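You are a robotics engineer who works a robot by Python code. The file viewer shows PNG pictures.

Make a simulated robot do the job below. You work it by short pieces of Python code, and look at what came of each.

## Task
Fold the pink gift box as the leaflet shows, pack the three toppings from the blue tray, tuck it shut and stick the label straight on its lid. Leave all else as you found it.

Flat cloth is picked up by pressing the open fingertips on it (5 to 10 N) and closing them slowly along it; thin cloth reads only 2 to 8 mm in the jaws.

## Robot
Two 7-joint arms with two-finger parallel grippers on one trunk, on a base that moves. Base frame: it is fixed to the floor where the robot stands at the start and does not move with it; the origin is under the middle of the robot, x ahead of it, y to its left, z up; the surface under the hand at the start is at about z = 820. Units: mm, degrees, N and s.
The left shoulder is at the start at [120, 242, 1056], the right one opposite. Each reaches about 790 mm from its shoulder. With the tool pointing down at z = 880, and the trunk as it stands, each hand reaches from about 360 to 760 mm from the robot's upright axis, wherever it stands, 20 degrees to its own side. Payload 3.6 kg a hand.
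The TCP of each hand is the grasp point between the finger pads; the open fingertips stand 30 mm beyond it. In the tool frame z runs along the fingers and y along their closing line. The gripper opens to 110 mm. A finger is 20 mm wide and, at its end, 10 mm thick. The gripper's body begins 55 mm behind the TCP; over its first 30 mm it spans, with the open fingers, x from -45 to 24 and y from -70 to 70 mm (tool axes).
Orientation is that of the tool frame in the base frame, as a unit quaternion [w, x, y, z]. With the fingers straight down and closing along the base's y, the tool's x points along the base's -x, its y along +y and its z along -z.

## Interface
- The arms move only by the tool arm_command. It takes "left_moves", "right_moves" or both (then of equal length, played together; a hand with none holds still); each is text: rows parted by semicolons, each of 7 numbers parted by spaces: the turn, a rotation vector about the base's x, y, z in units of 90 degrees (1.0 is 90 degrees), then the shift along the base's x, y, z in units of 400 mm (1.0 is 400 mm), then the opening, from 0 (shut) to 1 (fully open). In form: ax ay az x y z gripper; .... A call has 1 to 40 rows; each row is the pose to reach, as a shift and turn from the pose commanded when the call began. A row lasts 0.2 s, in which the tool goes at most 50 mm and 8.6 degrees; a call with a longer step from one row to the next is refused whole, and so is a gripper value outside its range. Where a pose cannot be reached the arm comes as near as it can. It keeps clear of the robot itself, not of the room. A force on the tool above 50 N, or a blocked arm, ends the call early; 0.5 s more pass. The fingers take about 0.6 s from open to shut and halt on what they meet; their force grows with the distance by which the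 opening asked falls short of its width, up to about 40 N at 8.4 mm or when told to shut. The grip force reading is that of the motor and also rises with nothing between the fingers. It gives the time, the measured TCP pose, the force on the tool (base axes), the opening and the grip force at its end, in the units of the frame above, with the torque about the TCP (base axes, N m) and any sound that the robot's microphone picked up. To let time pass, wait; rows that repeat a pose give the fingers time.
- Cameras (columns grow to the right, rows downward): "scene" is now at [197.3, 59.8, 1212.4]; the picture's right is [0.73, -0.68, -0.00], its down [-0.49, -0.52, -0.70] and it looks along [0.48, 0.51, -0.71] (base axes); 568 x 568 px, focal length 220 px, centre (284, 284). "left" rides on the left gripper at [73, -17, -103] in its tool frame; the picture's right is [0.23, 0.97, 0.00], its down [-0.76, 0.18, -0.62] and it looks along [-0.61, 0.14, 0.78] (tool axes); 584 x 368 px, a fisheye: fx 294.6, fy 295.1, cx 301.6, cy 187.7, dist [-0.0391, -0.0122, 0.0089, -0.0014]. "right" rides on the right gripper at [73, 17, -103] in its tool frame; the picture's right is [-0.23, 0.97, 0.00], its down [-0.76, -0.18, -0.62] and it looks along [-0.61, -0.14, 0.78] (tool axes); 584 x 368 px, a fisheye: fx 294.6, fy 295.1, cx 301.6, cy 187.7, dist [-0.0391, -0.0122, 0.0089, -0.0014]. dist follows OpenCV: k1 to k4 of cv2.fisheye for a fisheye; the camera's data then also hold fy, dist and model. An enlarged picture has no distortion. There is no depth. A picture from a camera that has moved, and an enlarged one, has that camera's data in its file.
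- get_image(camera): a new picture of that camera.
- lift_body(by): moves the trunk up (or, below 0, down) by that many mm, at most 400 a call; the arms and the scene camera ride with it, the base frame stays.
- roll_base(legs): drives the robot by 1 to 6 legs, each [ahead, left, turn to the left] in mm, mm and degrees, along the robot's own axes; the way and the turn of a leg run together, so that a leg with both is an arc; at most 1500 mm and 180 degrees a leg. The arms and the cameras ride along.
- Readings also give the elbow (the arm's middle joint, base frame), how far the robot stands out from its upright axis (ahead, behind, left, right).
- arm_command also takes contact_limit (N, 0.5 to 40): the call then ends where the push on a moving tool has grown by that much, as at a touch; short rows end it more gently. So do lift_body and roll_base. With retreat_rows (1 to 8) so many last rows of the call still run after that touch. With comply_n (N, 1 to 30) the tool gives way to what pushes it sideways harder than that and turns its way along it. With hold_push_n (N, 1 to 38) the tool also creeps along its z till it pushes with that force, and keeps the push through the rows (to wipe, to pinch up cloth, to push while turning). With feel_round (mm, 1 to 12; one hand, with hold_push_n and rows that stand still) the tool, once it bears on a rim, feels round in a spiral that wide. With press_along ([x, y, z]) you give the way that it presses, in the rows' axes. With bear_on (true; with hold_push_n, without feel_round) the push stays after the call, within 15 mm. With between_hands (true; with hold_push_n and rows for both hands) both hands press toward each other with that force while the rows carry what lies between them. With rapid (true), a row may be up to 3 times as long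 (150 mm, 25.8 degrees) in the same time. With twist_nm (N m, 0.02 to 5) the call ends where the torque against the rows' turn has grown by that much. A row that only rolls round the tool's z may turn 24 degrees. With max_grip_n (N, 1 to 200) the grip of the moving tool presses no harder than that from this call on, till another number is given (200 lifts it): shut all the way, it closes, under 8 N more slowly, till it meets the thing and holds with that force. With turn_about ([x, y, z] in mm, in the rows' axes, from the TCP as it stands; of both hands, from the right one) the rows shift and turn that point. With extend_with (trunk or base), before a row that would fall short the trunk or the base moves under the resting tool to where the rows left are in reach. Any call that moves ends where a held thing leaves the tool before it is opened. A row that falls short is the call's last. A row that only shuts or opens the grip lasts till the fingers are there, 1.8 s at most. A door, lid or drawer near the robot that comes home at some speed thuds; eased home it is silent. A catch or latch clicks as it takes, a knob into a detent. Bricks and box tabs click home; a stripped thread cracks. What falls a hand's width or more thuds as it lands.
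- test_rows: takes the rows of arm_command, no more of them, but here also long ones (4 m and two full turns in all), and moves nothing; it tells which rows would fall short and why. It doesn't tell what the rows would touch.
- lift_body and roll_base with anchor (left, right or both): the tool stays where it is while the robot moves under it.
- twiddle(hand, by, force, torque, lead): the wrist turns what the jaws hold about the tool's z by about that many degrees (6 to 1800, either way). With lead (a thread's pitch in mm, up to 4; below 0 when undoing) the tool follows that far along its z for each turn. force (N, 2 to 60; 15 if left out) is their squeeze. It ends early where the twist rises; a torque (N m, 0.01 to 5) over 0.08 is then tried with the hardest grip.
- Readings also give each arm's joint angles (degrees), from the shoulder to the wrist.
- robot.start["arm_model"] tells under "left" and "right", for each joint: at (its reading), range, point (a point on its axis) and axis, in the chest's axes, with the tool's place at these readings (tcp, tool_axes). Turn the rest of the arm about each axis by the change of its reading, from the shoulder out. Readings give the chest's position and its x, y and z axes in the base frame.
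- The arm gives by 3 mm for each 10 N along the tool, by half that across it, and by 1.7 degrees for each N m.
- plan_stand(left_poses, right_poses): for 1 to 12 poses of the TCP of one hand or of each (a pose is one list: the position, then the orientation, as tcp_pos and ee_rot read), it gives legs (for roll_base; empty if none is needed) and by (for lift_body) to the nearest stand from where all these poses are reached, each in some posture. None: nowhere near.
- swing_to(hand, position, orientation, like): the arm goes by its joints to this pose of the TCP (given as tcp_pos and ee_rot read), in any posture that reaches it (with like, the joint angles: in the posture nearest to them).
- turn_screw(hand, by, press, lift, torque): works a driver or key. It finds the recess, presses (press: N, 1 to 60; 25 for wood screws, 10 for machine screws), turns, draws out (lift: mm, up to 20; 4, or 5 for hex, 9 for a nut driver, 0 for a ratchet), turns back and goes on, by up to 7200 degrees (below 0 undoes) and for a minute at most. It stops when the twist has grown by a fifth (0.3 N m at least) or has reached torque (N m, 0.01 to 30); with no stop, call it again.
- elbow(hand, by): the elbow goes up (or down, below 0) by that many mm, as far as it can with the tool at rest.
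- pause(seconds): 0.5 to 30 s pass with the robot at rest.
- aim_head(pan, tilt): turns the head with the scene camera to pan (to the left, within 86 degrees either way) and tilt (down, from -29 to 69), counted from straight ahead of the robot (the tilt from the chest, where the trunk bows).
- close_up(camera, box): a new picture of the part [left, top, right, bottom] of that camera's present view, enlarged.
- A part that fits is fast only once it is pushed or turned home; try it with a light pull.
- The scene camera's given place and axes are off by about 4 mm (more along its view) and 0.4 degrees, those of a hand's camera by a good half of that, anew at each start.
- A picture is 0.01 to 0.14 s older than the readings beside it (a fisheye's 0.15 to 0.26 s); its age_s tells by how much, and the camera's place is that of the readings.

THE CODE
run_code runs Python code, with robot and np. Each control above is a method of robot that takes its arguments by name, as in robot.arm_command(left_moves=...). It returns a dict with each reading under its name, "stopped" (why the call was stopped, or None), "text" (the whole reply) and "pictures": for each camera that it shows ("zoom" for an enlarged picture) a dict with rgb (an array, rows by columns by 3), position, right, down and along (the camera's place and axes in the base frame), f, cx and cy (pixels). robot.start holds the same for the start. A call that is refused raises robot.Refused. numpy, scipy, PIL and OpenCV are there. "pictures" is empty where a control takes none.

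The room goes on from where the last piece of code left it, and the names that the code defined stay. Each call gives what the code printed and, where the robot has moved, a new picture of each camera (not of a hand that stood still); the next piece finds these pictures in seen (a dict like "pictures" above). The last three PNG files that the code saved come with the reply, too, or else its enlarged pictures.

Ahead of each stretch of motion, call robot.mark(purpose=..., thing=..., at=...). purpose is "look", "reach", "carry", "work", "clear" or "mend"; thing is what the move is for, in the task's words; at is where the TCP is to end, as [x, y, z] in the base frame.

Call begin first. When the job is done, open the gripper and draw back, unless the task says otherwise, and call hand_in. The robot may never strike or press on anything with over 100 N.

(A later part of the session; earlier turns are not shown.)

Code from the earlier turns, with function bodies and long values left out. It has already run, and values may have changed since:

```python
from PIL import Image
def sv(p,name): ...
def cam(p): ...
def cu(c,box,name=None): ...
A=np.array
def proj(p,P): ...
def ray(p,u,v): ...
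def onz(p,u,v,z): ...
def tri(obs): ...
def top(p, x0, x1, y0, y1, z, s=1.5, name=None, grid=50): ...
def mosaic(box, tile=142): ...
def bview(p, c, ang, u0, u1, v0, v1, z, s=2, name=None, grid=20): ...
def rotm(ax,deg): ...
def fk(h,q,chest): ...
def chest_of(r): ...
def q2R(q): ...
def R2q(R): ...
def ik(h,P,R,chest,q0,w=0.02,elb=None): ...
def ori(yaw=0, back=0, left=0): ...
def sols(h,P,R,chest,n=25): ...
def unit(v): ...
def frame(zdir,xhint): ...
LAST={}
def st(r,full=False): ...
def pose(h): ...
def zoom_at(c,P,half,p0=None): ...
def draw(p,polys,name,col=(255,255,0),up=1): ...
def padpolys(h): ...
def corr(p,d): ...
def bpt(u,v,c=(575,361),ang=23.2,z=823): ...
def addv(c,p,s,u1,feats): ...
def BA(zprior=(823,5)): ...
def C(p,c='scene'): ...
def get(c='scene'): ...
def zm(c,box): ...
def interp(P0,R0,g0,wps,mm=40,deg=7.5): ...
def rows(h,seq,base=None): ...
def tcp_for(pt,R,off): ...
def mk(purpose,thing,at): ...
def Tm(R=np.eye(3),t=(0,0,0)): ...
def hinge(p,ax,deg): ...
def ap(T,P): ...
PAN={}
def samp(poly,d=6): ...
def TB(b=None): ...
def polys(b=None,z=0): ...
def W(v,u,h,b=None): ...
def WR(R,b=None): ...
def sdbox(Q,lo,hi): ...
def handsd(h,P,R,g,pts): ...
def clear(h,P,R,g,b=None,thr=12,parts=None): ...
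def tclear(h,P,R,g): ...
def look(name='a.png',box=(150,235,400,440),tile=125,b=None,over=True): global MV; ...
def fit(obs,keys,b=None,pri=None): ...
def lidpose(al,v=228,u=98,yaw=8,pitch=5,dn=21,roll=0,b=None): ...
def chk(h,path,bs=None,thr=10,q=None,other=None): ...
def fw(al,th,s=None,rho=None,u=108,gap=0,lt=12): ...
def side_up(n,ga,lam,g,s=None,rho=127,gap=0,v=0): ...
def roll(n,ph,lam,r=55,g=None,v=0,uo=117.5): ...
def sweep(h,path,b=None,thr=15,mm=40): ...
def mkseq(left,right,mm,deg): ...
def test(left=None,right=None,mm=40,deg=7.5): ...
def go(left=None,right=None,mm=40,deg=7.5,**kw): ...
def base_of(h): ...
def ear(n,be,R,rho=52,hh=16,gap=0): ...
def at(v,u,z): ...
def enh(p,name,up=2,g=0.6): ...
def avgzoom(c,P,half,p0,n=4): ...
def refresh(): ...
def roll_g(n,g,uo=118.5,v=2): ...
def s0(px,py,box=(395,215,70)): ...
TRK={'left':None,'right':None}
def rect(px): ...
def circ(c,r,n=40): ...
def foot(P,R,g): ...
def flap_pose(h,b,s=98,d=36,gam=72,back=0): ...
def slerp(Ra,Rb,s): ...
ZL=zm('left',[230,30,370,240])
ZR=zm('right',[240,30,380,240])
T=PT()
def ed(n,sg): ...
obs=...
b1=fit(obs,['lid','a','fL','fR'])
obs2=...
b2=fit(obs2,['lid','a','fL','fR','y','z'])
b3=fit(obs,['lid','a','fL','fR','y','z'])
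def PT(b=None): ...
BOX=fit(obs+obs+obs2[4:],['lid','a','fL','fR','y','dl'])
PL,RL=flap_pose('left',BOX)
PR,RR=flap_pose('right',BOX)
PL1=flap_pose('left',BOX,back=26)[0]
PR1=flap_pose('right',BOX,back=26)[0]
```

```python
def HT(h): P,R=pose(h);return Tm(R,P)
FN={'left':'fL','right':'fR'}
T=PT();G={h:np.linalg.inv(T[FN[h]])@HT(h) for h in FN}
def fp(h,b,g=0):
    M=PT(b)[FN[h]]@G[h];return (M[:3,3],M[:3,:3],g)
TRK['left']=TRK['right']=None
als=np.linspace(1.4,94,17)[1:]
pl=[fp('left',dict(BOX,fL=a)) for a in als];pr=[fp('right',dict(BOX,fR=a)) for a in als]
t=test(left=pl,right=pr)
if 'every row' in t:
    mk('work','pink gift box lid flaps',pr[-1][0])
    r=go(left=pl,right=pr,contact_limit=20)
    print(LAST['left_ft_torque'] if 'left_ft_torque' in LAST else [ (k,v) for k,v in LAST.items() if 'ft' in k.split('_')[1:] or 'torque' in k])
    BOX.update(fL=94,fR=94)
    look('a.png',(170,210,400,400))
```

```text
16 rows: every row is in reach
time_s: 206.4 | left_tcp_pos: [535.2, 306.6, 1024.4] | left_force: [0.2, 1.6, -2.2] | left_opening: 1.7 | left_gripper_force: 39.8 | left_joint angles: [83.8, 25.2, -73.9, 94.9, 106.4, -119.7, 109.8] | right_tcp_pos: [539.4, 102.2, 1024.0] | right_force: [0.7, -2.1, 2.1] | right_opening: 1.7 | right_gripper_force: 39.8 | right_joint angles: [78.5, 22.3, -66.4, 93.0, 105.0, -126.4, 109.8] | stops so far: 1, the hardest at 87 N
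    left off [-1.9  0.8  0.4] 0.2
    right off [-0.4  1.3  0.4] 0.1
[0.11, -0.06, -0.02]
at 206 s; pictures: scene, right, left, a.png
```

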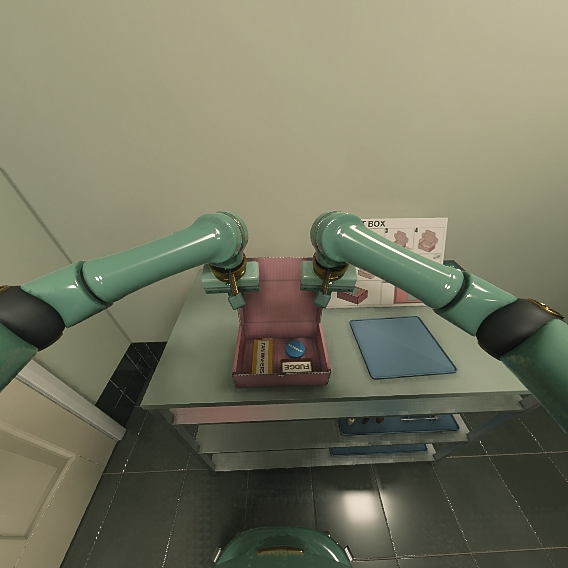

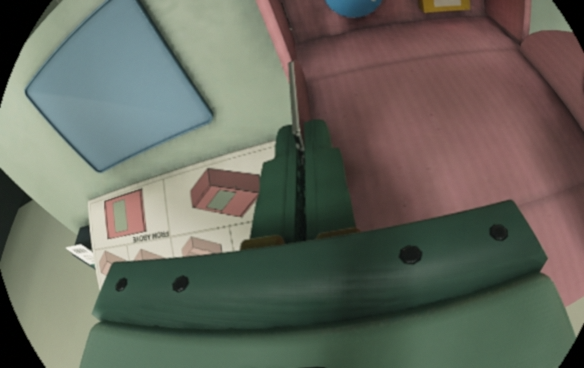

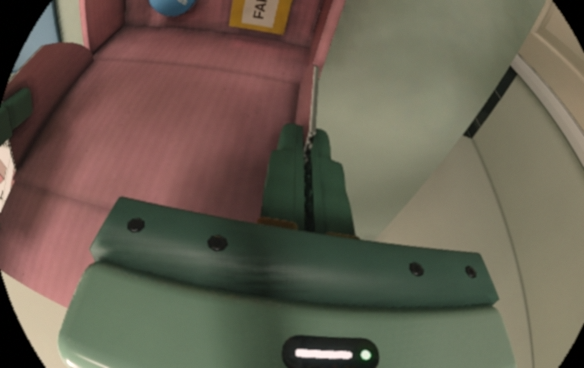

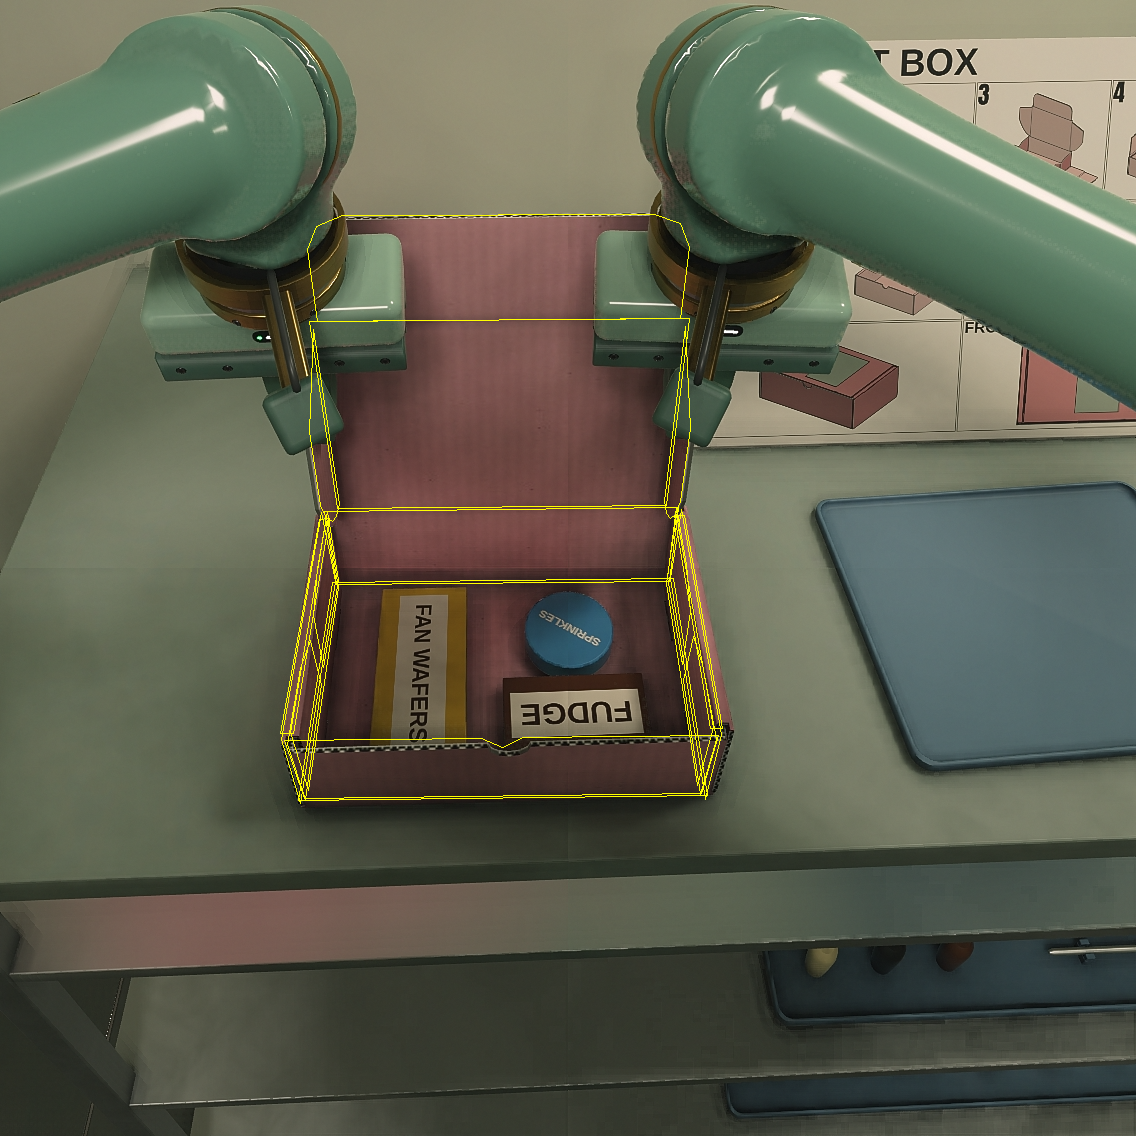

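```python
ZL=zm('left',[235,0,395,160]);ZR=zm('right',[215,0,375,160])
draw(ZL,[],'l.png',up=2);draw(ZR,[],'r.png',up=2)
look('a.png',(220,285,345,395),tile=62,over=False)
```

```text
at 206 s; pictures: l.png, r.png, a.png
```

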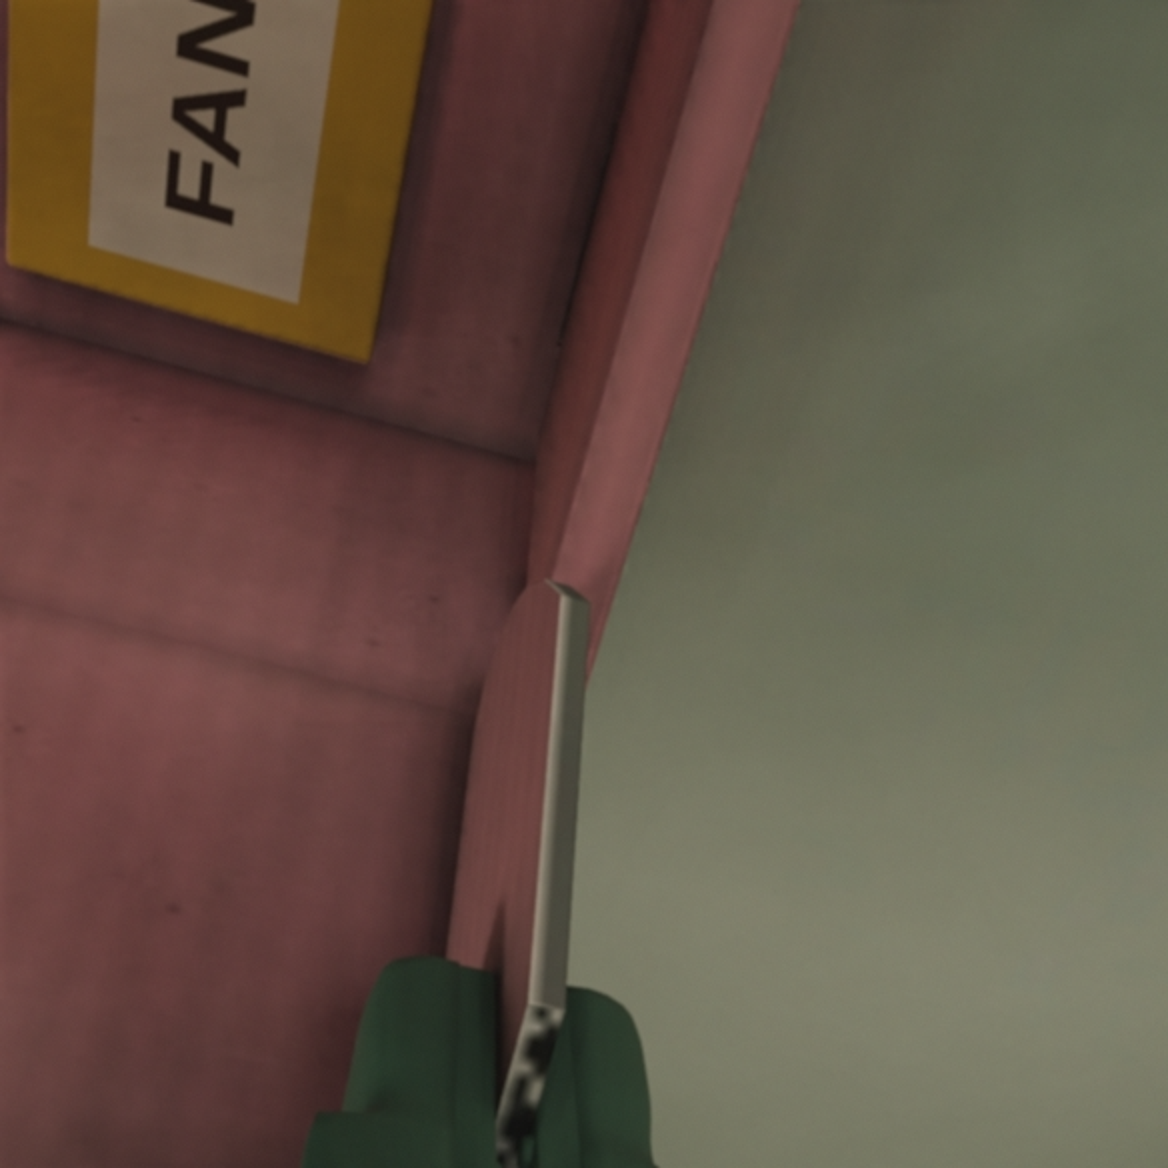

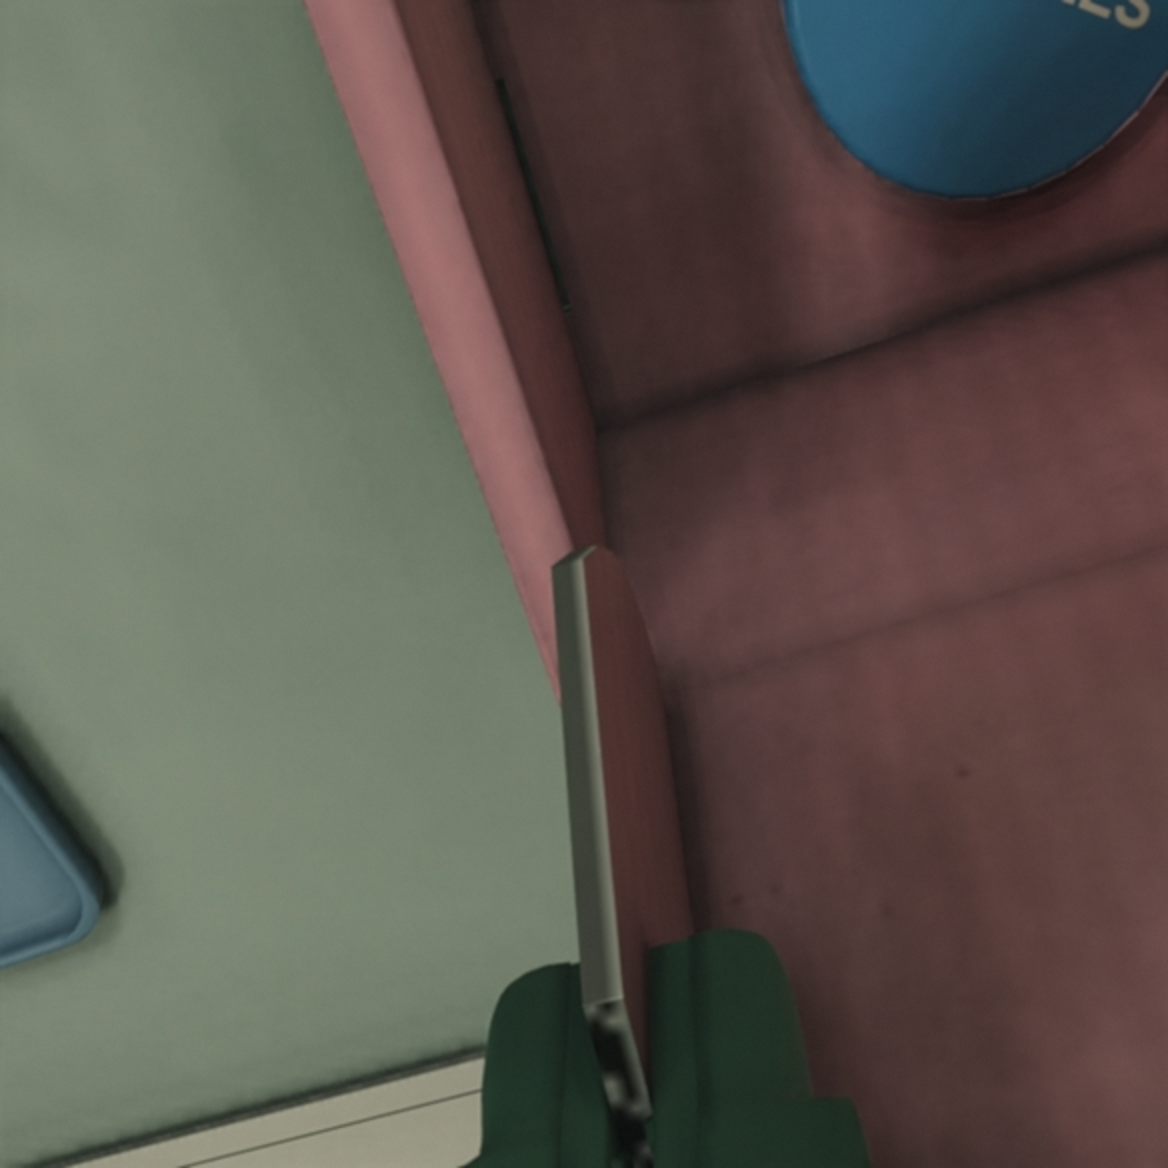

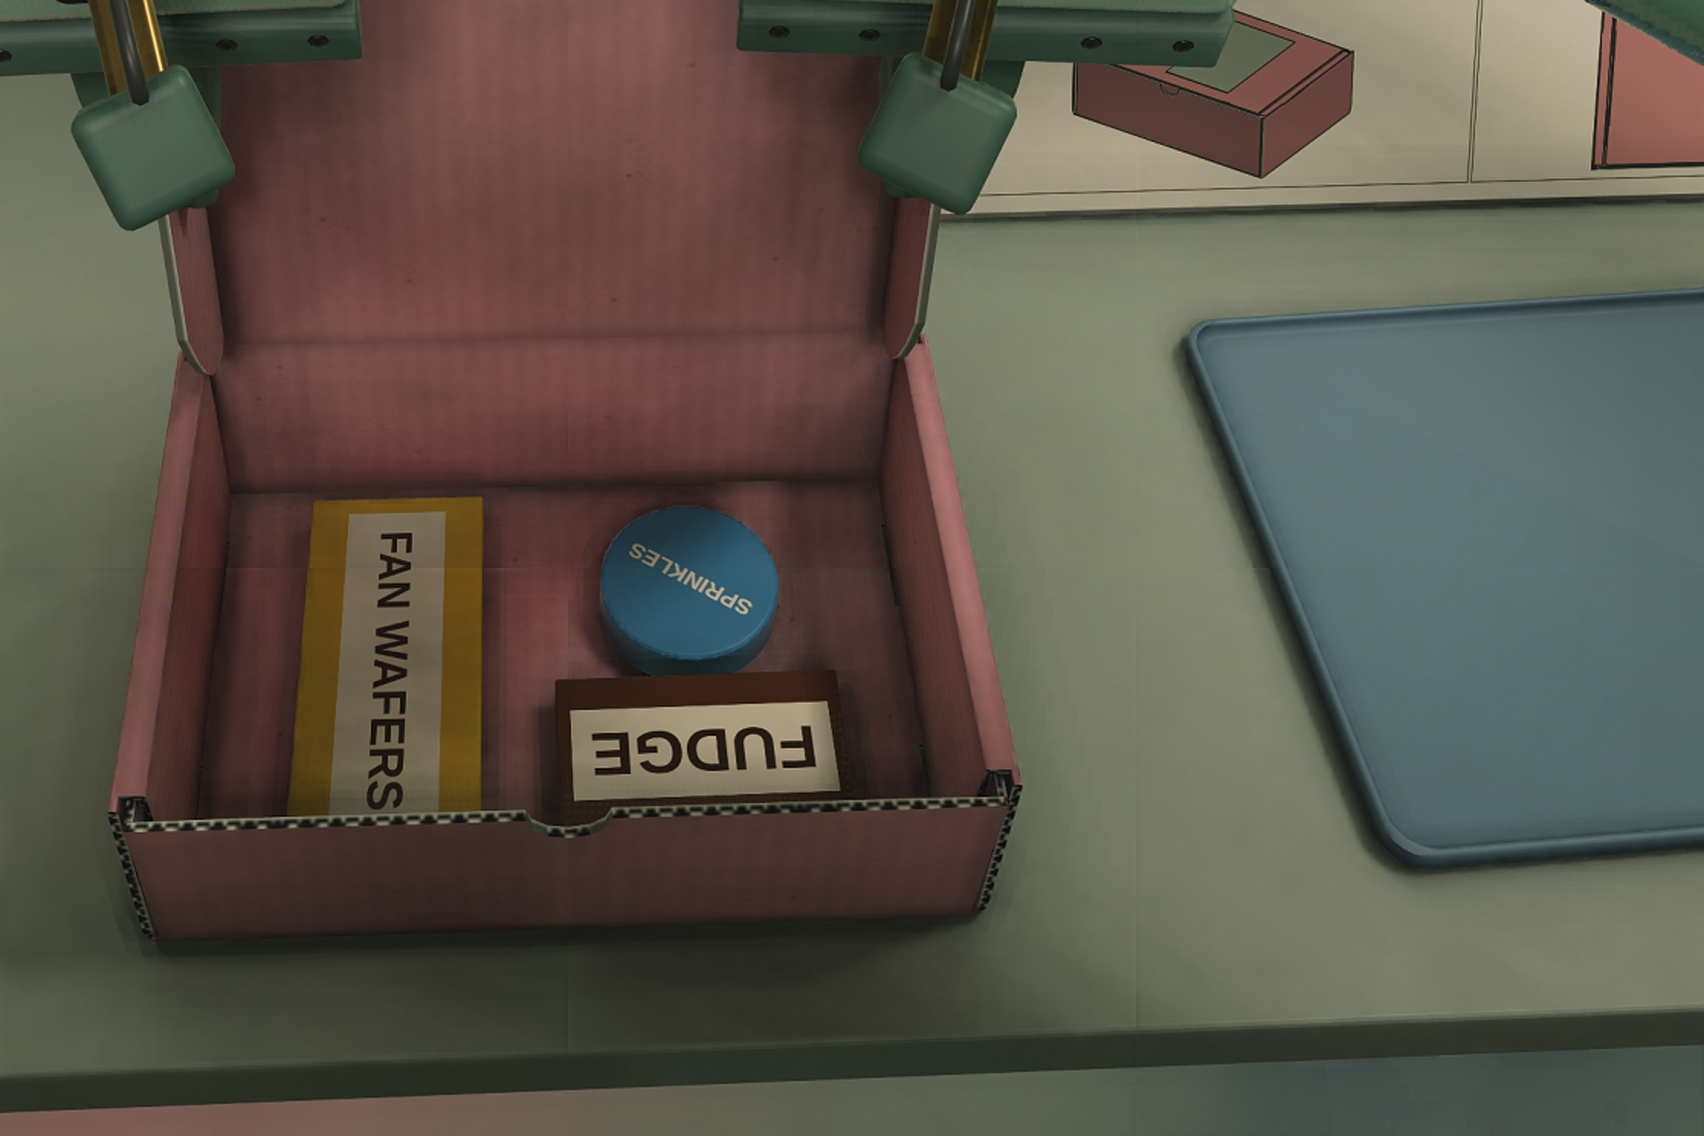

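```python
h2=lambda u,v:(u/2,v/2)
obs=[(ZL,'fL',(208,166,-1.5),h2(574,597)),(ZL,'fL',(261,166,-1.5),h2(546,1008)),(ZR,'fR',(208,-166,-1.5),h2(569,560)),(ZR,'fR',(261,-166,-1.5),h2(603,1001)),
 (MV,'fL',(208,166,-1.5),(183,343)),(MV,'fR',(208,-166,-1.5),(917,322)),(MV,'base',(72.6,107.6,0),(230,493)),(MV,'base',(72.6,-107.6,0),(880,481)),
 (ZL,'base',(72.6,107.6,0),h2(535,463)),(ZR,'base',(72.6,-107.6,0),h2(597,430)),
 (MV,'F',(-144.4,112.7,-1.5),(124,827)),(MV,'F',(-144.4,-112.7,-1.5),(1004,800)),(MV,'F',(-134,0,-1.5),(568,833))]
b1=fit(obs,['x','y','a','lid','fL','fR','F'])
Ti=np.linalg.inv(TB(b1))
for Z,pts in((ZL,[(712,0),(555,578),(799,0),(590,672)]),(ZR,[(400,0),(570,545),(307,0),(559,700)])):
    print([np.round(ap(Ti,onz(Z,u/2,v/2,894.5)),1) for u,v in pts])
T=PT(b1)
for n,sg in(('fL',1),('fR',-1)):
    print(n,[np.round(ap(Ti@T[n],[v,sg*u,-3]),1) for v,u in((152,120),(166,138),(208,166),(261,166))])
for h in FN: print(h,np.round(ap(Ti,pose(h)[0]+pose(h)[1][:,2]*30),1), np.round(np.linalg.inv(T[FN[h]])@HT(h),2)[:3].tolist(), np.round(G[h][:3,3],1))
```

```text
{'x': 495.8, 'y': 201.8, 'a': 1.7, 'lid': 0.3, 'fL': 94.1, 'fR': 94.9, 'F': 86.4} res [-0.1  1.4  0.6  1.4  0.  -1.4  0.1 -1.3  1.  -0.1  0.7 -0.   1.5  1.6
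 -1.6 -0.9 -1.5  0.   2.3 -1.1  0.7  0.6  0.5 -0.4  0.3 -0.4]
[array([ -9.7, 104.8,  72.1]), array([ 53.5, 107.5,  72.1]), array([-12.1, 113.3,  72.1]), array([ 65. , 116.1,  72.1])]
[array([  -3.1, -106.5,   72.1]), array([  54.3, -109.4,   72.1]), array([  -6. , -115.2,   72.1]), array([  73.8, -118.1,   72.1])]
fL [array([ 64.3, 105.1,  79.4]), array([ 47.3, 103.8,  94.5]), array([ 22.2, 101.8, 138.3]), array([ 25.7, 101.8, 191.2])]
fR [array([  64.3, -104.9,   79.4]), array([  47.3, -103.3,   94.5]), array([  22.3, -100.9,  138.3]), array([  25.8, -100.9,  191.2])]
left [ 49.7 104.1 172.9] [[-0.3, 0.0, -0.95, 272.93], [0.95, -0.03, -0.3, 149.82], [-0.03, -1.0, 0.0, -3.59]] [272.1 152.1  -2.1]
right [  47.6 -101.5  172.4] [[-0.3, 0.01, -0.95, 272.4], [-0.95, 0.0, 0.3, -151.97], [0.01, 1.0, 0.0, -1.73]] [ 271.7 -150.6   -2.9]
at 206 s; pictures: none, as the robot has not moved
```

```python
BOX=dict(b1,a=1.4)
T=PT();G={h:np.linalg.inv(T[FN[h]])@HT(h) for h in FN}
th0=180-BOX['B']-BOX['lid'];print(th0)
bs=[]
for s in np.linspace(0,1,15)[1:]:
    th=th0+(32-th0)*s
    bs.append(dict(BOX,lid=180-th-BOX['B'],x=BOX['x']+70*s,a=BOX['a']*(1-s),z=BOX['z']+0.7*s))
TRK['left']=TRK['right']=None
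pl=[fp('left',b) for b in bs];pr=[fp('right',b) for b in bs]
for h,p in(('left',pl),('right',pr)):
    P,R,g=p[-1];print(np.round(P),{k:v for k,v in clear(h,P,R,2,bs[-1],20).items()},tclear(h,P,R,2))
t=test(left=pl,right=pr)
```

```text
93.81765779883908
[512. 306. 923.] {'body:tuck': 18.3, 'f+:eFL': 14.8, 'f-:eFL': 18.0, 'f+:fL': 1.8, 'f-:fL': -3.0, 'f+:SL': 10.8, 'f-:SL': 16.5, 'f+:TL': 10.8, 'f-:TL': 12.7, 'f+:IL': 11.1, 'f-:IL': 12.7} {}
[512. 101. 922.] {'body:tuck': 18.3, 'f+:eFR': 19.2, 'f-:eFR': 13.5, 'f+:fR': -0.4, 'f-:fR': -0.5, 'f+:SR': 18.5, 'f-:SR': 10.3, 'f+:TR': 13.8, 'f-:TR': 9.7, 'f+:IR': 13.8, 'f-:IR': 9.7} {}
14 rows: every row is in reach
at 206 s; pictures: scene
```

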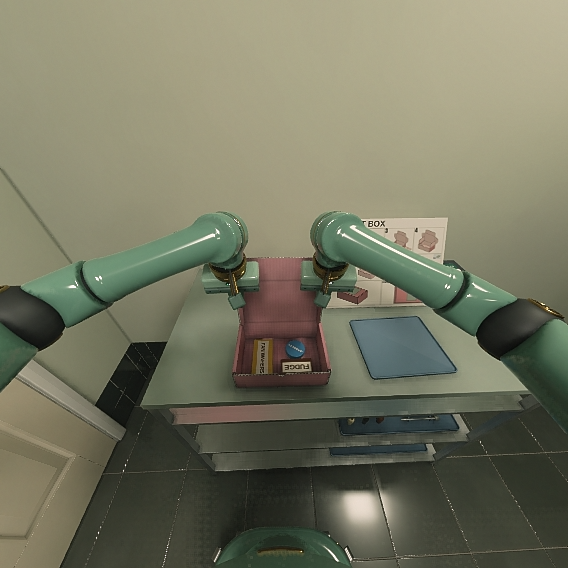

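```python
mk('work','pink gift box lid',pr[-1][0])
r=go(left=pl,right=pr,contact_limit=14)
print([(k,v) for k,v in LAST.items() if 'torque' in k])
if not r['stopped']: BOX=dict(bs[-1],z=822.4)
look('a.png',(200,250,360,400),tile=80)
```

```text
time_s: 211.4 | left_tcp_pos: [510.7, 303.0, 924.5] | left_force: [0.3, 3.3, -1.2] | left_opening: 1.7 | left_gripper_force: 40.1 | left_joint angles: [60.0, 30.8, -97.1, 111.5, 6.6, -102.8, 134.4] | right_tcp_pos: [510.6, 101.5, 923.8] | right_force: [0.9, -3.8, 1.3] | right_opening: 1.7 | right_gripper_force: 40.3 | right_joint angles: [54.0, 30.5, -90.2, 110.9, 2.4, -99.8, 130.0] | stops so far: 1, the hardest at 87 N
    left off [-1.  -2.6  1.5] 0.4
    right off [-1.1  0.3  1.7] 0.1
[('left_ft_torque', [-0.06, 0.09, 0.05]), ('right_ft_torque', [0.09, 0.12, -0.11])]
at 211 s; pictures: scene, right, left, a.png
```

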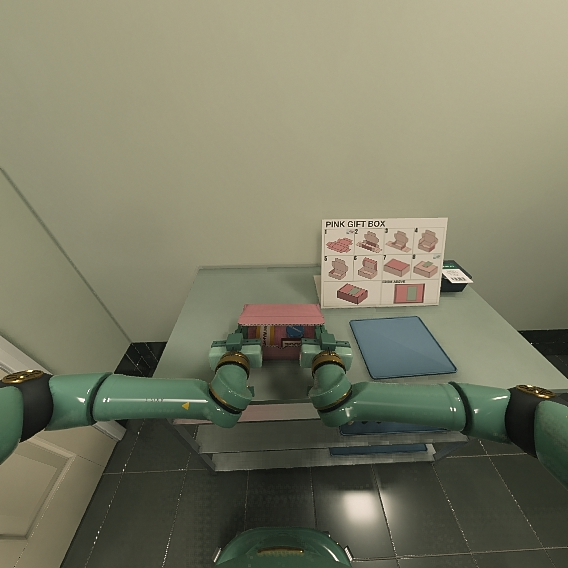

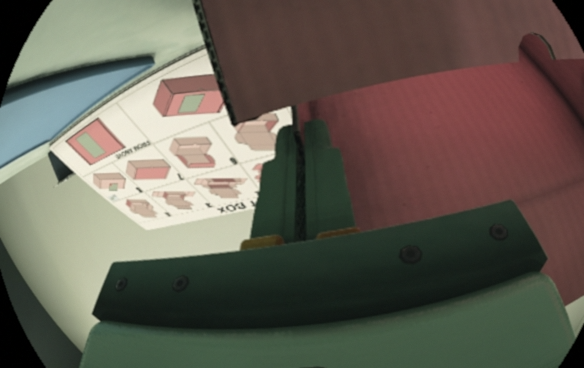

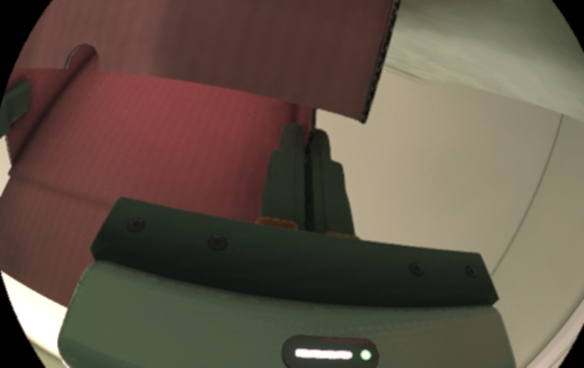

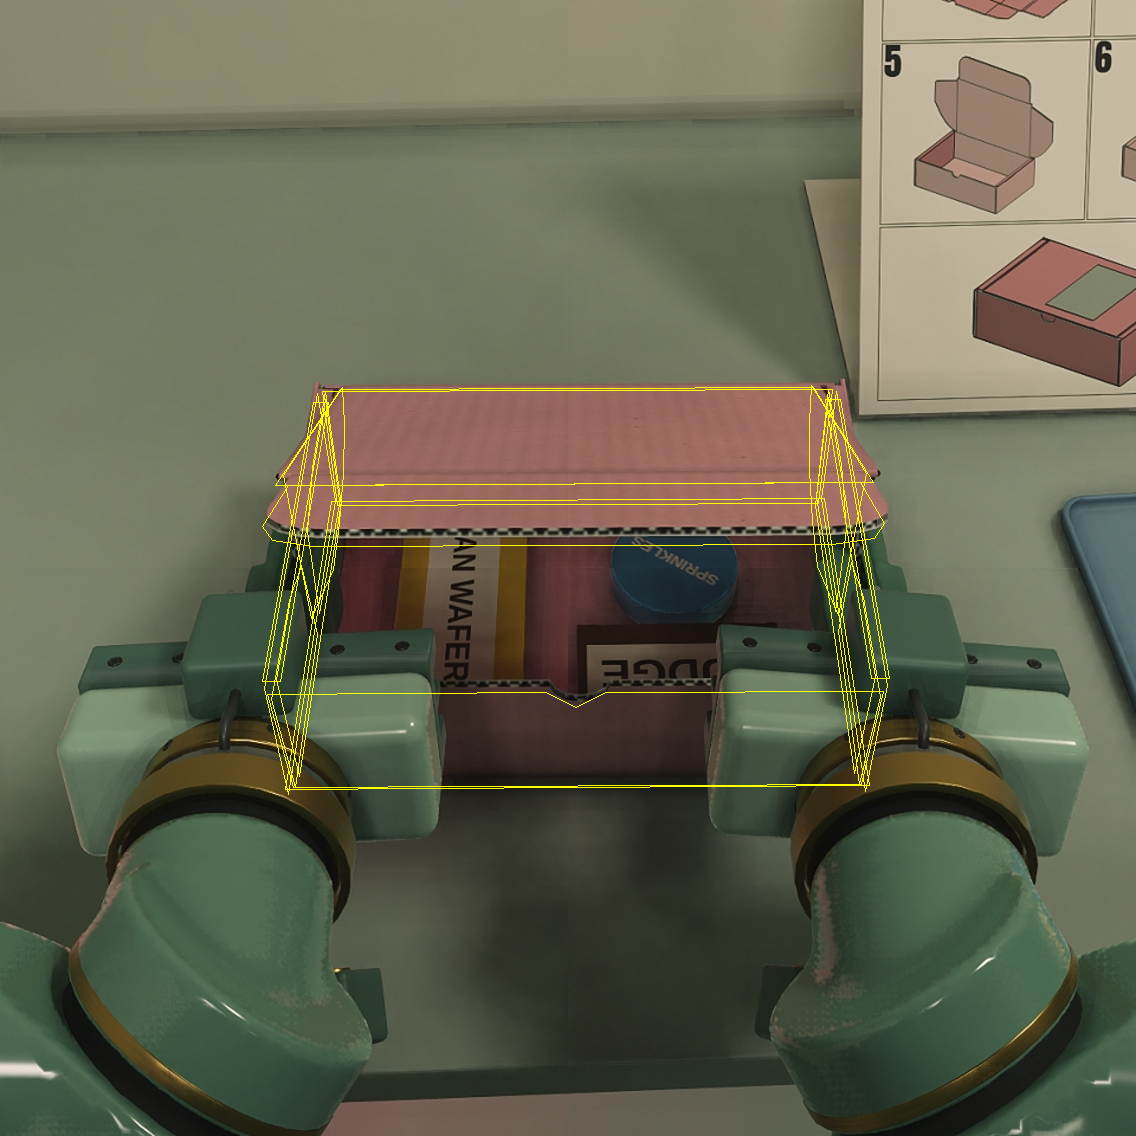

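```python
Z1=zm('scene',[228,296,278,346]);Z2=zm('scene',[285,296,335,346])
I=Image.fromarray(np.hstack([Z1['rgb'],Z2['rgb']]));I=I.resize((I.width*3//2,I.height*3//2),Image.BICUBIC);I.save('s.png');print(Z1['rgb'].shape)
ZL=zm('left',[250,0,430,180]);ZR=zm('right',[170,0,350,180])
Image.fromarray(np.hstack([enh(ZL)['rgb'] if isinstance(enh(ZL),dict) else enh(ZL),enh(ZR)['rgb'] if isinstance(enh(ZR),dict) else enh(ZR)])).save('l.png') if False else None
g=lambda a:(255*(a/255.)**0.6).astype(np.uint8)
Image.fromarray(np.hstack([g(ZL['rgb']),g(ZR['rgb'])])).save('l.png')
```

```text
(568, 568, 3)
at 211 s; pictures: s.png, l.png
```

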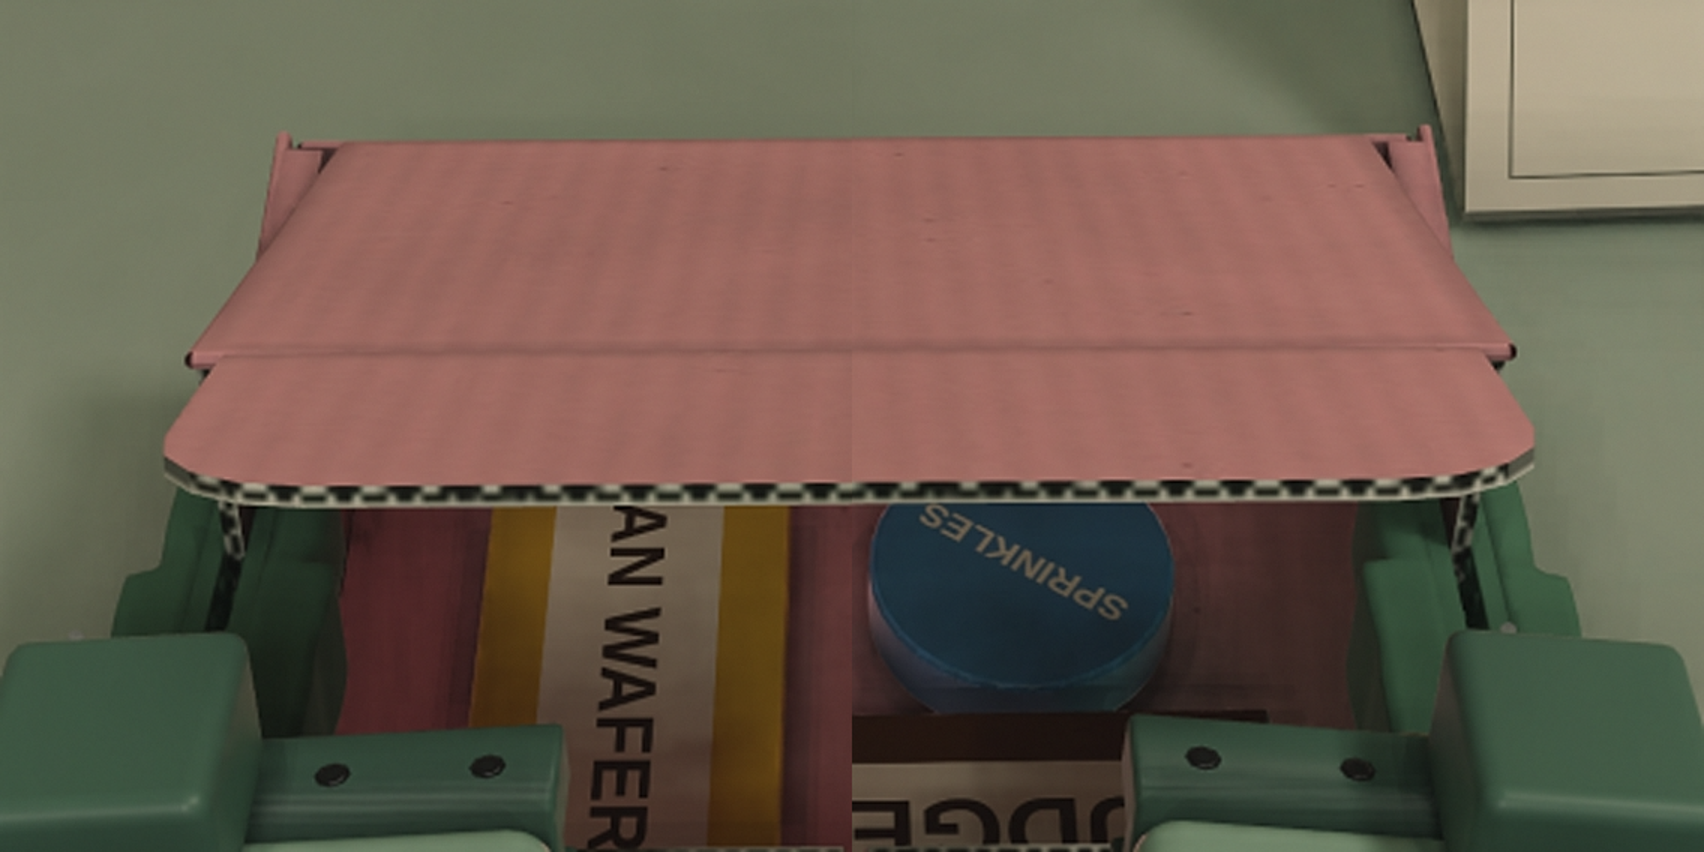

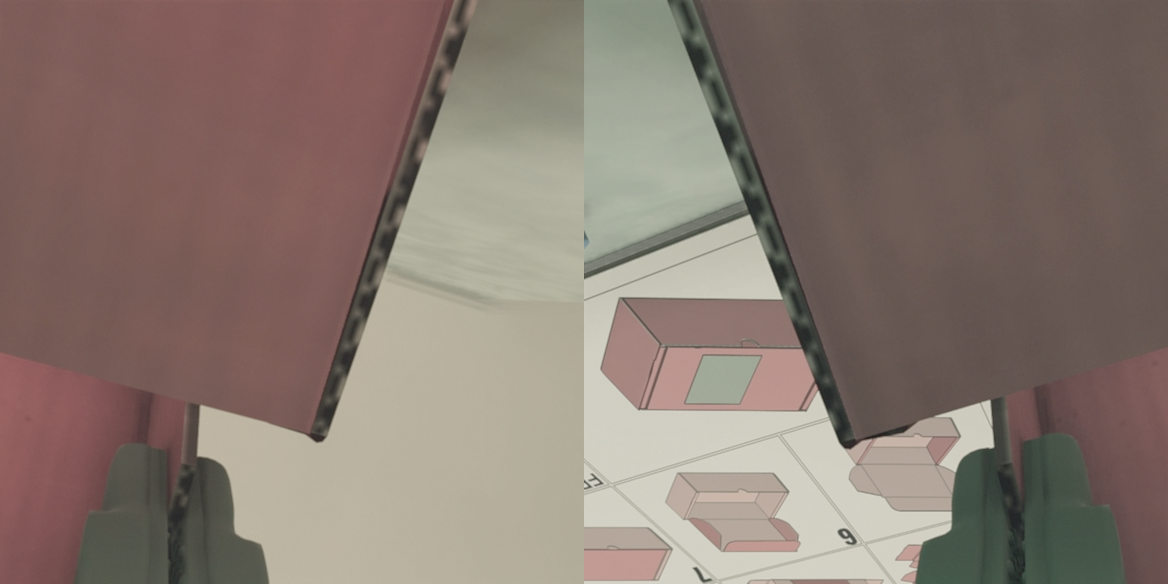

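```python
s1=lambda u,v:(u/1.5,v/1.5);s2=lambda u,v:((u-852)/1.5,v/1.5)
obs=[(Z1,'SL',(75.5,187,-1.5),s1(284,135)),(Z2,'SR',(75.5,-187,-1.5),s2(1426,128)),(Z1,'B',(146.4,112.7,-1.5),s1(301,144)),(Z2,'B',(146.4,-112.7,-1.5),s2(1404,136)),
(Z1,'lid',(289.4,105,-1.5),s1(192,358)),(Z2,'lid',(289.4,-105,-1.5),s2(1510,352)),(Z1,'tuck',(354.8,80,-1.5),s1(243,495)),(Z2,'tuck',(354.8,-80,-1.5),s2(1462,487)),
(ZL,'SL',(-75.5,188,-1.5),(318,437)),(ZR,'SR',(-75.5,-188,-1.5),(848-584,443)),(ZL,'fL',(261,166,-1.5),(189,466)),(ZR,'fR',(261,-166,-1.5),(1002-584,464)),(MV,'F',(-134,0,-1.5),(578,696))]
b1=fit(obs,['x','y','a','B','lid','tuck','fL','fR','F'])
b2=fit(obs,['x','y','a','B','lid','fL','fR','F','z','ry'])
BOX=dict(b1)
print('theta',180-BOX['B']-BOX['lid'])
look('a.png',(200,250,360,400),tile=80)
```

```text
{'x': 572.1, 'y': 200.3, 'a': 0.1, 'B': 92.1, 'lid': 54.7, 'tuck': -0.1, 'fL': 94.8, 'fR': 94.2, 'F': 86.6} res [ 1.   0.3 -0.8  0.3  0.2  0.9  1.   1.1 -0.3  0.2  0.9 -0.2  5.8 -0.2
 -5.9 -0.1  1.2  1.5  0.6 -2.5 -0.3  1.5 -0.3 -1.4  1.2 -0. ]
{'x': 571.6, 'y': 200.3, 'a': 0.1, 'B': 91.5, 'lid': 55.2, 'fL': 94.8, 'fR': 94.2, 'F': 87.1, 'z': 823.4, 'ry': -0.4} res [ 0.7 -0.1 -0.5 -0.1 -0.  -0.   1.2  0.2 -0.5  0.2  1.1 -0.2  5.6  0.4
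 -5.7  0.4  1.4  2.2  0.5 -1.9 -0.4  2.3 -0.1 -0.6  1.2 -0. ]
theta 33.177439332870854
at 211 s; pictures: a.png
```

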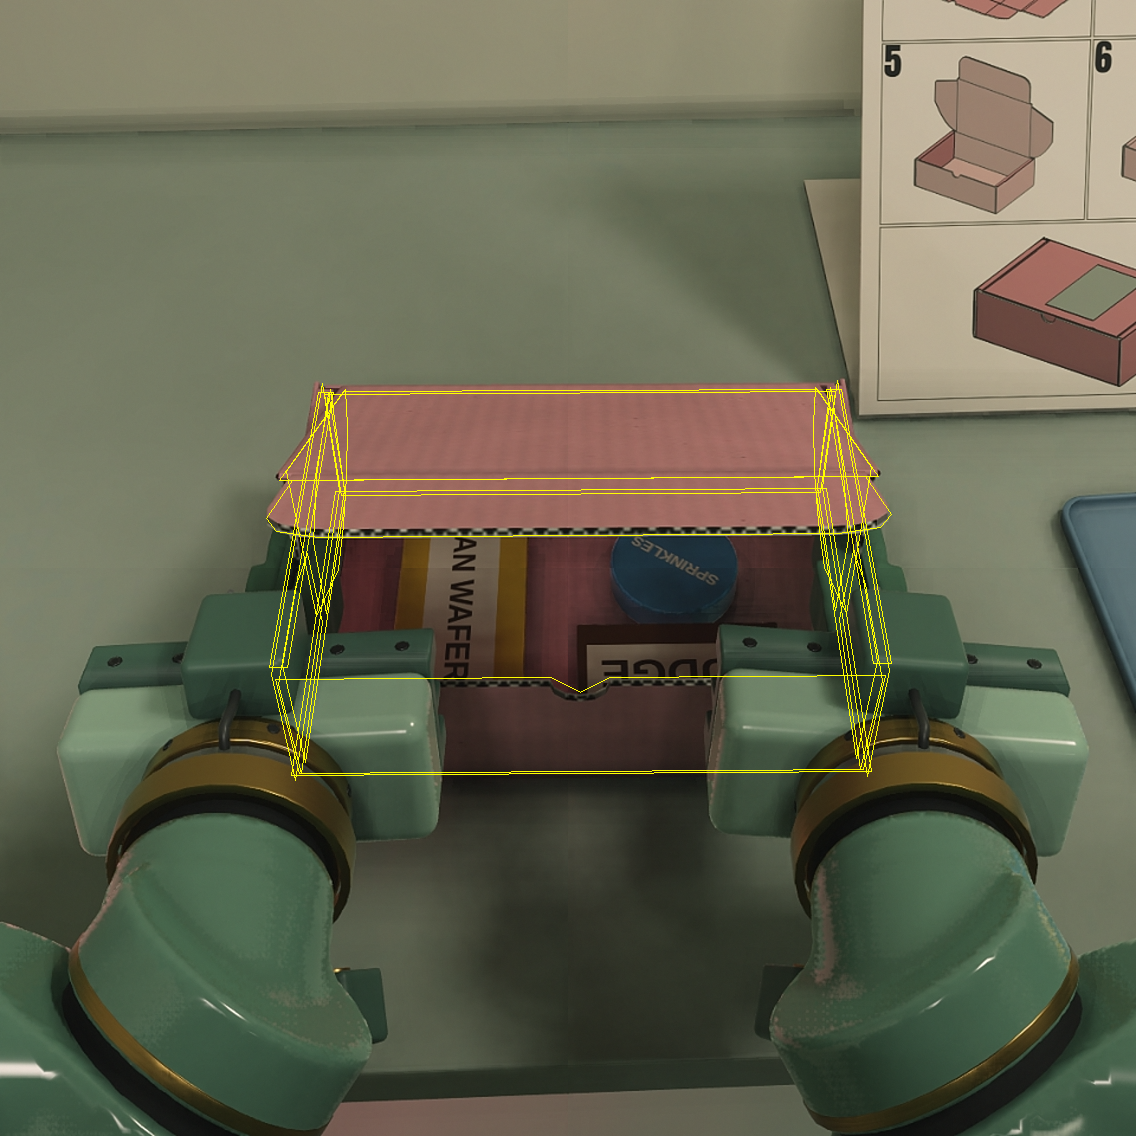

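```python
def tuck_pose(b,r=43,dep=17,cam=-1,psi=0,back=0):
    T=PT(b)['tuck'];p=np.radians(psi)
    z=A([-np.sin(p),np.cos(p),0]);x=cam*A([np.cos(p),np.sin(p),0]);y=np.cross(z,x)
    R=T[:3,:3]@np.c_[x,y,z]
    tip=ap(T,[289.4+r,-100+dep,-1.5])
    return tip-R[:,2]*(30+back),R
chs=chest_of(LAST)
for cam in(-1,1):
    print('cam',cam)
    P0,R0=pose('right');q=LAST['right_joint angles']
    P1,R1=tuck_pose(BOX,cam=cam,back=40)
    for s in np.linspace(0,1,6)[1:]:
        q,e=ik('right',P0+(P1-P0)*s,slerp(R0,R1,s),chs,q);print('  way',np.round(q).astype(int),round(e))
    for ph,th,B in((0,33,92),(30,33,92),(60,33,92),(90,33,90),(100,33,87),(100,24,87),(100,21,87)):
        b=dict(BOX,tuck=ph,B=B,lid=180-th-B,fR=90,fL=90)
        P,R=tuck_pose(b,cam=cam);q,e=ik('right',P,R,chs,q);J=fk('right',q,chs)[2]
        tip=ap(np.linalg.inv(TB(b))@PT(b)['tuck'],[354.8,0,-3])
        print(ph,th,np.round(P),np.round(q).astype(int),round(e),'elb',np.round(J[3]),'tip',np.round(tip,1),{k:v for k,v in clear('right',P,R,3,b,8).items() if not k.endswith('tuck')},tclear('right',P,R,3))
print(ap(np.linalg.inv(TB())@PT()['F'],[-144.4,0,0]))
```

```text
cam -1
  way [  64   40 -105  113  -20  -82  129] 0
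  way [  74   45 -119  110  -48  -67  136] 0
  way [  86   46 -132  103  -76  -64  153] 0
  way [  96   43 -142   93  -97  -71  169] 0
  way [ 102   42 -145   89 -113  -75  170] 22
0 33 [486.  87. 996.] [ 102   36 -145   88 -110  -74  170] 11 elb [ 326. -210. 1218.] tip [-104.1   -0.   186.8] {} {}
30 33 [479.  87. 975.] [  97   36 -142   83 -113  -76  145] 0 elb [ 327. -208. 1197.] tip [-115.4   -0.   154.9] {} {}
60 33 [484.  87. 953.] [  92   35 -138   78 -116  -77  116] 0 elb [ 326. -204. 1173.] tip [-109.1   -0.   121.6] {} {}
90 33 [501.  87. 936.] [  87   33 -133   70 -119  -80   91] 0 elb [ 328. -193. 1150.] tip [-84.6  -0.   95.9] {'f+:fR': 4.2} {}
100 33 [512.  87. 933.] [  85   32 -132   66 -120  -81   84] 0 elb [ 329. -186. 1141.] tip [-70.8   0.   90.2] {'f+:fR': -0.7} {}
100 24 [507.  87. 911.] [  81   30 -130   62 -120  -83   75] 0 elb [ 327. -180. 1123.] tip [-72.1   0.   66.7] {'f+:eFR': 4.8, 'f+:fR': -0.7, 'f+:SR': 2.0, 'f-:SR': 6.3, 'f+:TR': 2.2, 'f-:TR': 6.3, 'f+:IR': 2.3, 'f-:IR': 6.4} {}
100 21 [506.  87. 903.] [  80   30 -130   60 -120  -84   72] 0 elb [ 326. -177. 1117.] tip [-71.6   0.   58.9] {'f-:F': 1.5, 'f+:eFR': -1.8, 'f-:eFR': 1.4, 'f+:fR': -0.7, 'f+:SR': -4.3, 'f-:SR': -1.4, 'f+:TR': -3.9, 'f-:TR': -1.0, 'f+:IR': -2.3, 'f-:IR': -0.3} {}
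cam 1
  way [ 60  42 -87 120  16 -76 129] 0
  way [ 67  52 -87 120  33 -44 120] 0
  way [ 61  57 -75 111  93 -28  68] 0
  way [ 46  51 -53  97 142 -52  44] 0
  way [ 38  40 -37  83 162 -81  56] 0
0 33 [486.  87. 996.] [ 38  37 -39  85 157 -75  56] 0 elb [ 219. -212. 1008.] tip [-104.1   -0.   186.8] {} {}
30 33 [479.  87. 975.] [ 33  32 -31  83 151 -81  29] 0 elb [ 205. -194.  985.] tip [-115.4   -0.   154.9] {} {}
60 33 [484.  87. 953.] [ 31  26 -24  78 148 -88   1] 0 elb [ 202. -167.  968.] tip [-109.1   -0.   121.6] {} {}
90 33 [501.  87. 936.] [ 32  20 -18  70 145 -97 -28] 0 elb [ 215. -138.  962.] tip [-84.6  -0.   95.9] {'f-:fR': 4.2} {}
100 33 [512.  87. 933.] [  34   17  -17   66  144 -100  -37] 0 elb [ 225. -127.  965.] tip [-70.8   0.   90.2] {'f-:fR': -0.7} {}
100 24 [507.  87. 911.] [  33   15  -14   62  143 -103  -48] 0 elb [ 223. -117.  960.] tip [-72.1   0.   66.7] {'f-:eFR': 4.8, 'f-:fR': -0.7, 'f+:SR': 6.3, 'f-:SR': 2.0, 'f+:TR': 6.3, 'f-:TR': 2.2, 'f+:IR': 6.4, 'f-:IR': 2.3} {'cam': -5.1}
100 21 [506.  87. 903.] [  33   15  -14   60  142 -104  -52] 0 elb [ 223. -114.  959.] tip [-71.6   0.   58.9] {'f+:F': 1.5, 'f+:eFR': 1.4, 'f-:eFR': -1.8, 'f-:fR': -0.7, 'f+:SR': -1.4, 'f-:SR': -4.3, 'f+:TR': -1.0, 'f-:TR': -3.9, 'f+:IR': -0.3, 'f-:IR': -2.3} {'cam': -13.4}
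[-7.68050000e+01  2.84204764e-14  6.89580271e+01]
at 211 s; pictures: none, as the robot has not moved
```

```python
P0,R0=pose('right');TRK['right']=None
bb=dict(BOX,fR=89)
P1,R1=tuck_pose(BOX,cam=1,back=36)
out=[(P0+A([0,-2,0]),R0,10,2),(P0+A([0,-2.5,0])-R0[:,2]*42,R0,11,2)]
way=[(A([458,66,948]),slerp(R0,R1,0.18),22),(A([464,46,978]),slerp(R0,R1,0.55),30),(P1+A([-5,-6,-3]),slerp(R0,R1,0.88),30),(P1,R1,30)]
sweep('right',out+way,b=bb,thr=14)
Pg,Rg=tuck_pose(BOX,cam=1)
roll=[tuck_pose(dict(BOX,tuck=ph),cam=1)+(0,) for ph in (20,40,60,80,98)]
test(right=out+way)
seq=[w[:3] for w in out+way]+[(Pg,Rg,10)]+roll
print(robot.test_rows(right_moves=rows('right',seq,base_of('right')))['text'])
```

```text
right sweep {'f+:fR': (5.3, 0), 'f-:fR': (-4.9, 0), 'f-:SR': (11.5, 1), 'f-:TR': (11.5, 1), 'f-:IR': (11.9, 0)}
24 rows: every row is in reach
every row is in reach
at 211 s; pictures: scene
```

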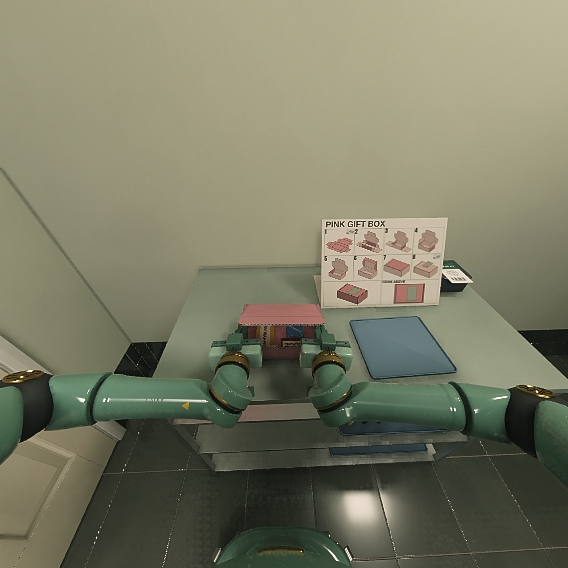

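```python
mk('clear','pink gift box lid flap',out[-1][0])
r=go(right=out)
mk('reach','pink gift box tuck flap',Pg)
r=go(right=way,deg=8.2)
BOX['fR']=89
p=get('right');draw(p,polys(z=-1.5),'r.png',up=2)
look('a.png',(200,250,360,400),tile=80)
```

```text
time_s: 213.1 | left_tcp_pos: [510.5, 301.4, 924.1] | left_force: [-0.8, 0.3, -0.3] | left_opening: 1.7 | right_tcp_pos: [469.7, 99.2, 931.5] | right_force: [-0.4, 0.6, -0.2] | right_opening: 10.4 | right_gripper_force: 0.1 | right_joint angles: [49.9, 32.2, -89.8, 119.0, 2.1, -107.2, 130.4] | stops so far: 1, the hardest at 87 N
    right off [-0.3 -0.7 -3. ] 0.1
time_s: 218.9 | left_tcp_pos: [510.6, 301.2, 923.9] | left_force: [-0.4, -1.4, -0.7] | left_opening: 1.7 | right_tcp_pos: [487.5, 49.6, 994.9] | right_force: [-0.3, -0.7, -0.2] | right_opening: 29.5 | right_gripper_force: 0.0 | right_joint angles: [29.1, 21.4, -7.8, 82.9, 144.6, -103.2, 78.3] | stops so far: 1, the hardest at 87 N
    right off [ 1.  -1.5 -1.4] 0.2
at 219 s; pictures: scene, right, r.png, a.png
```

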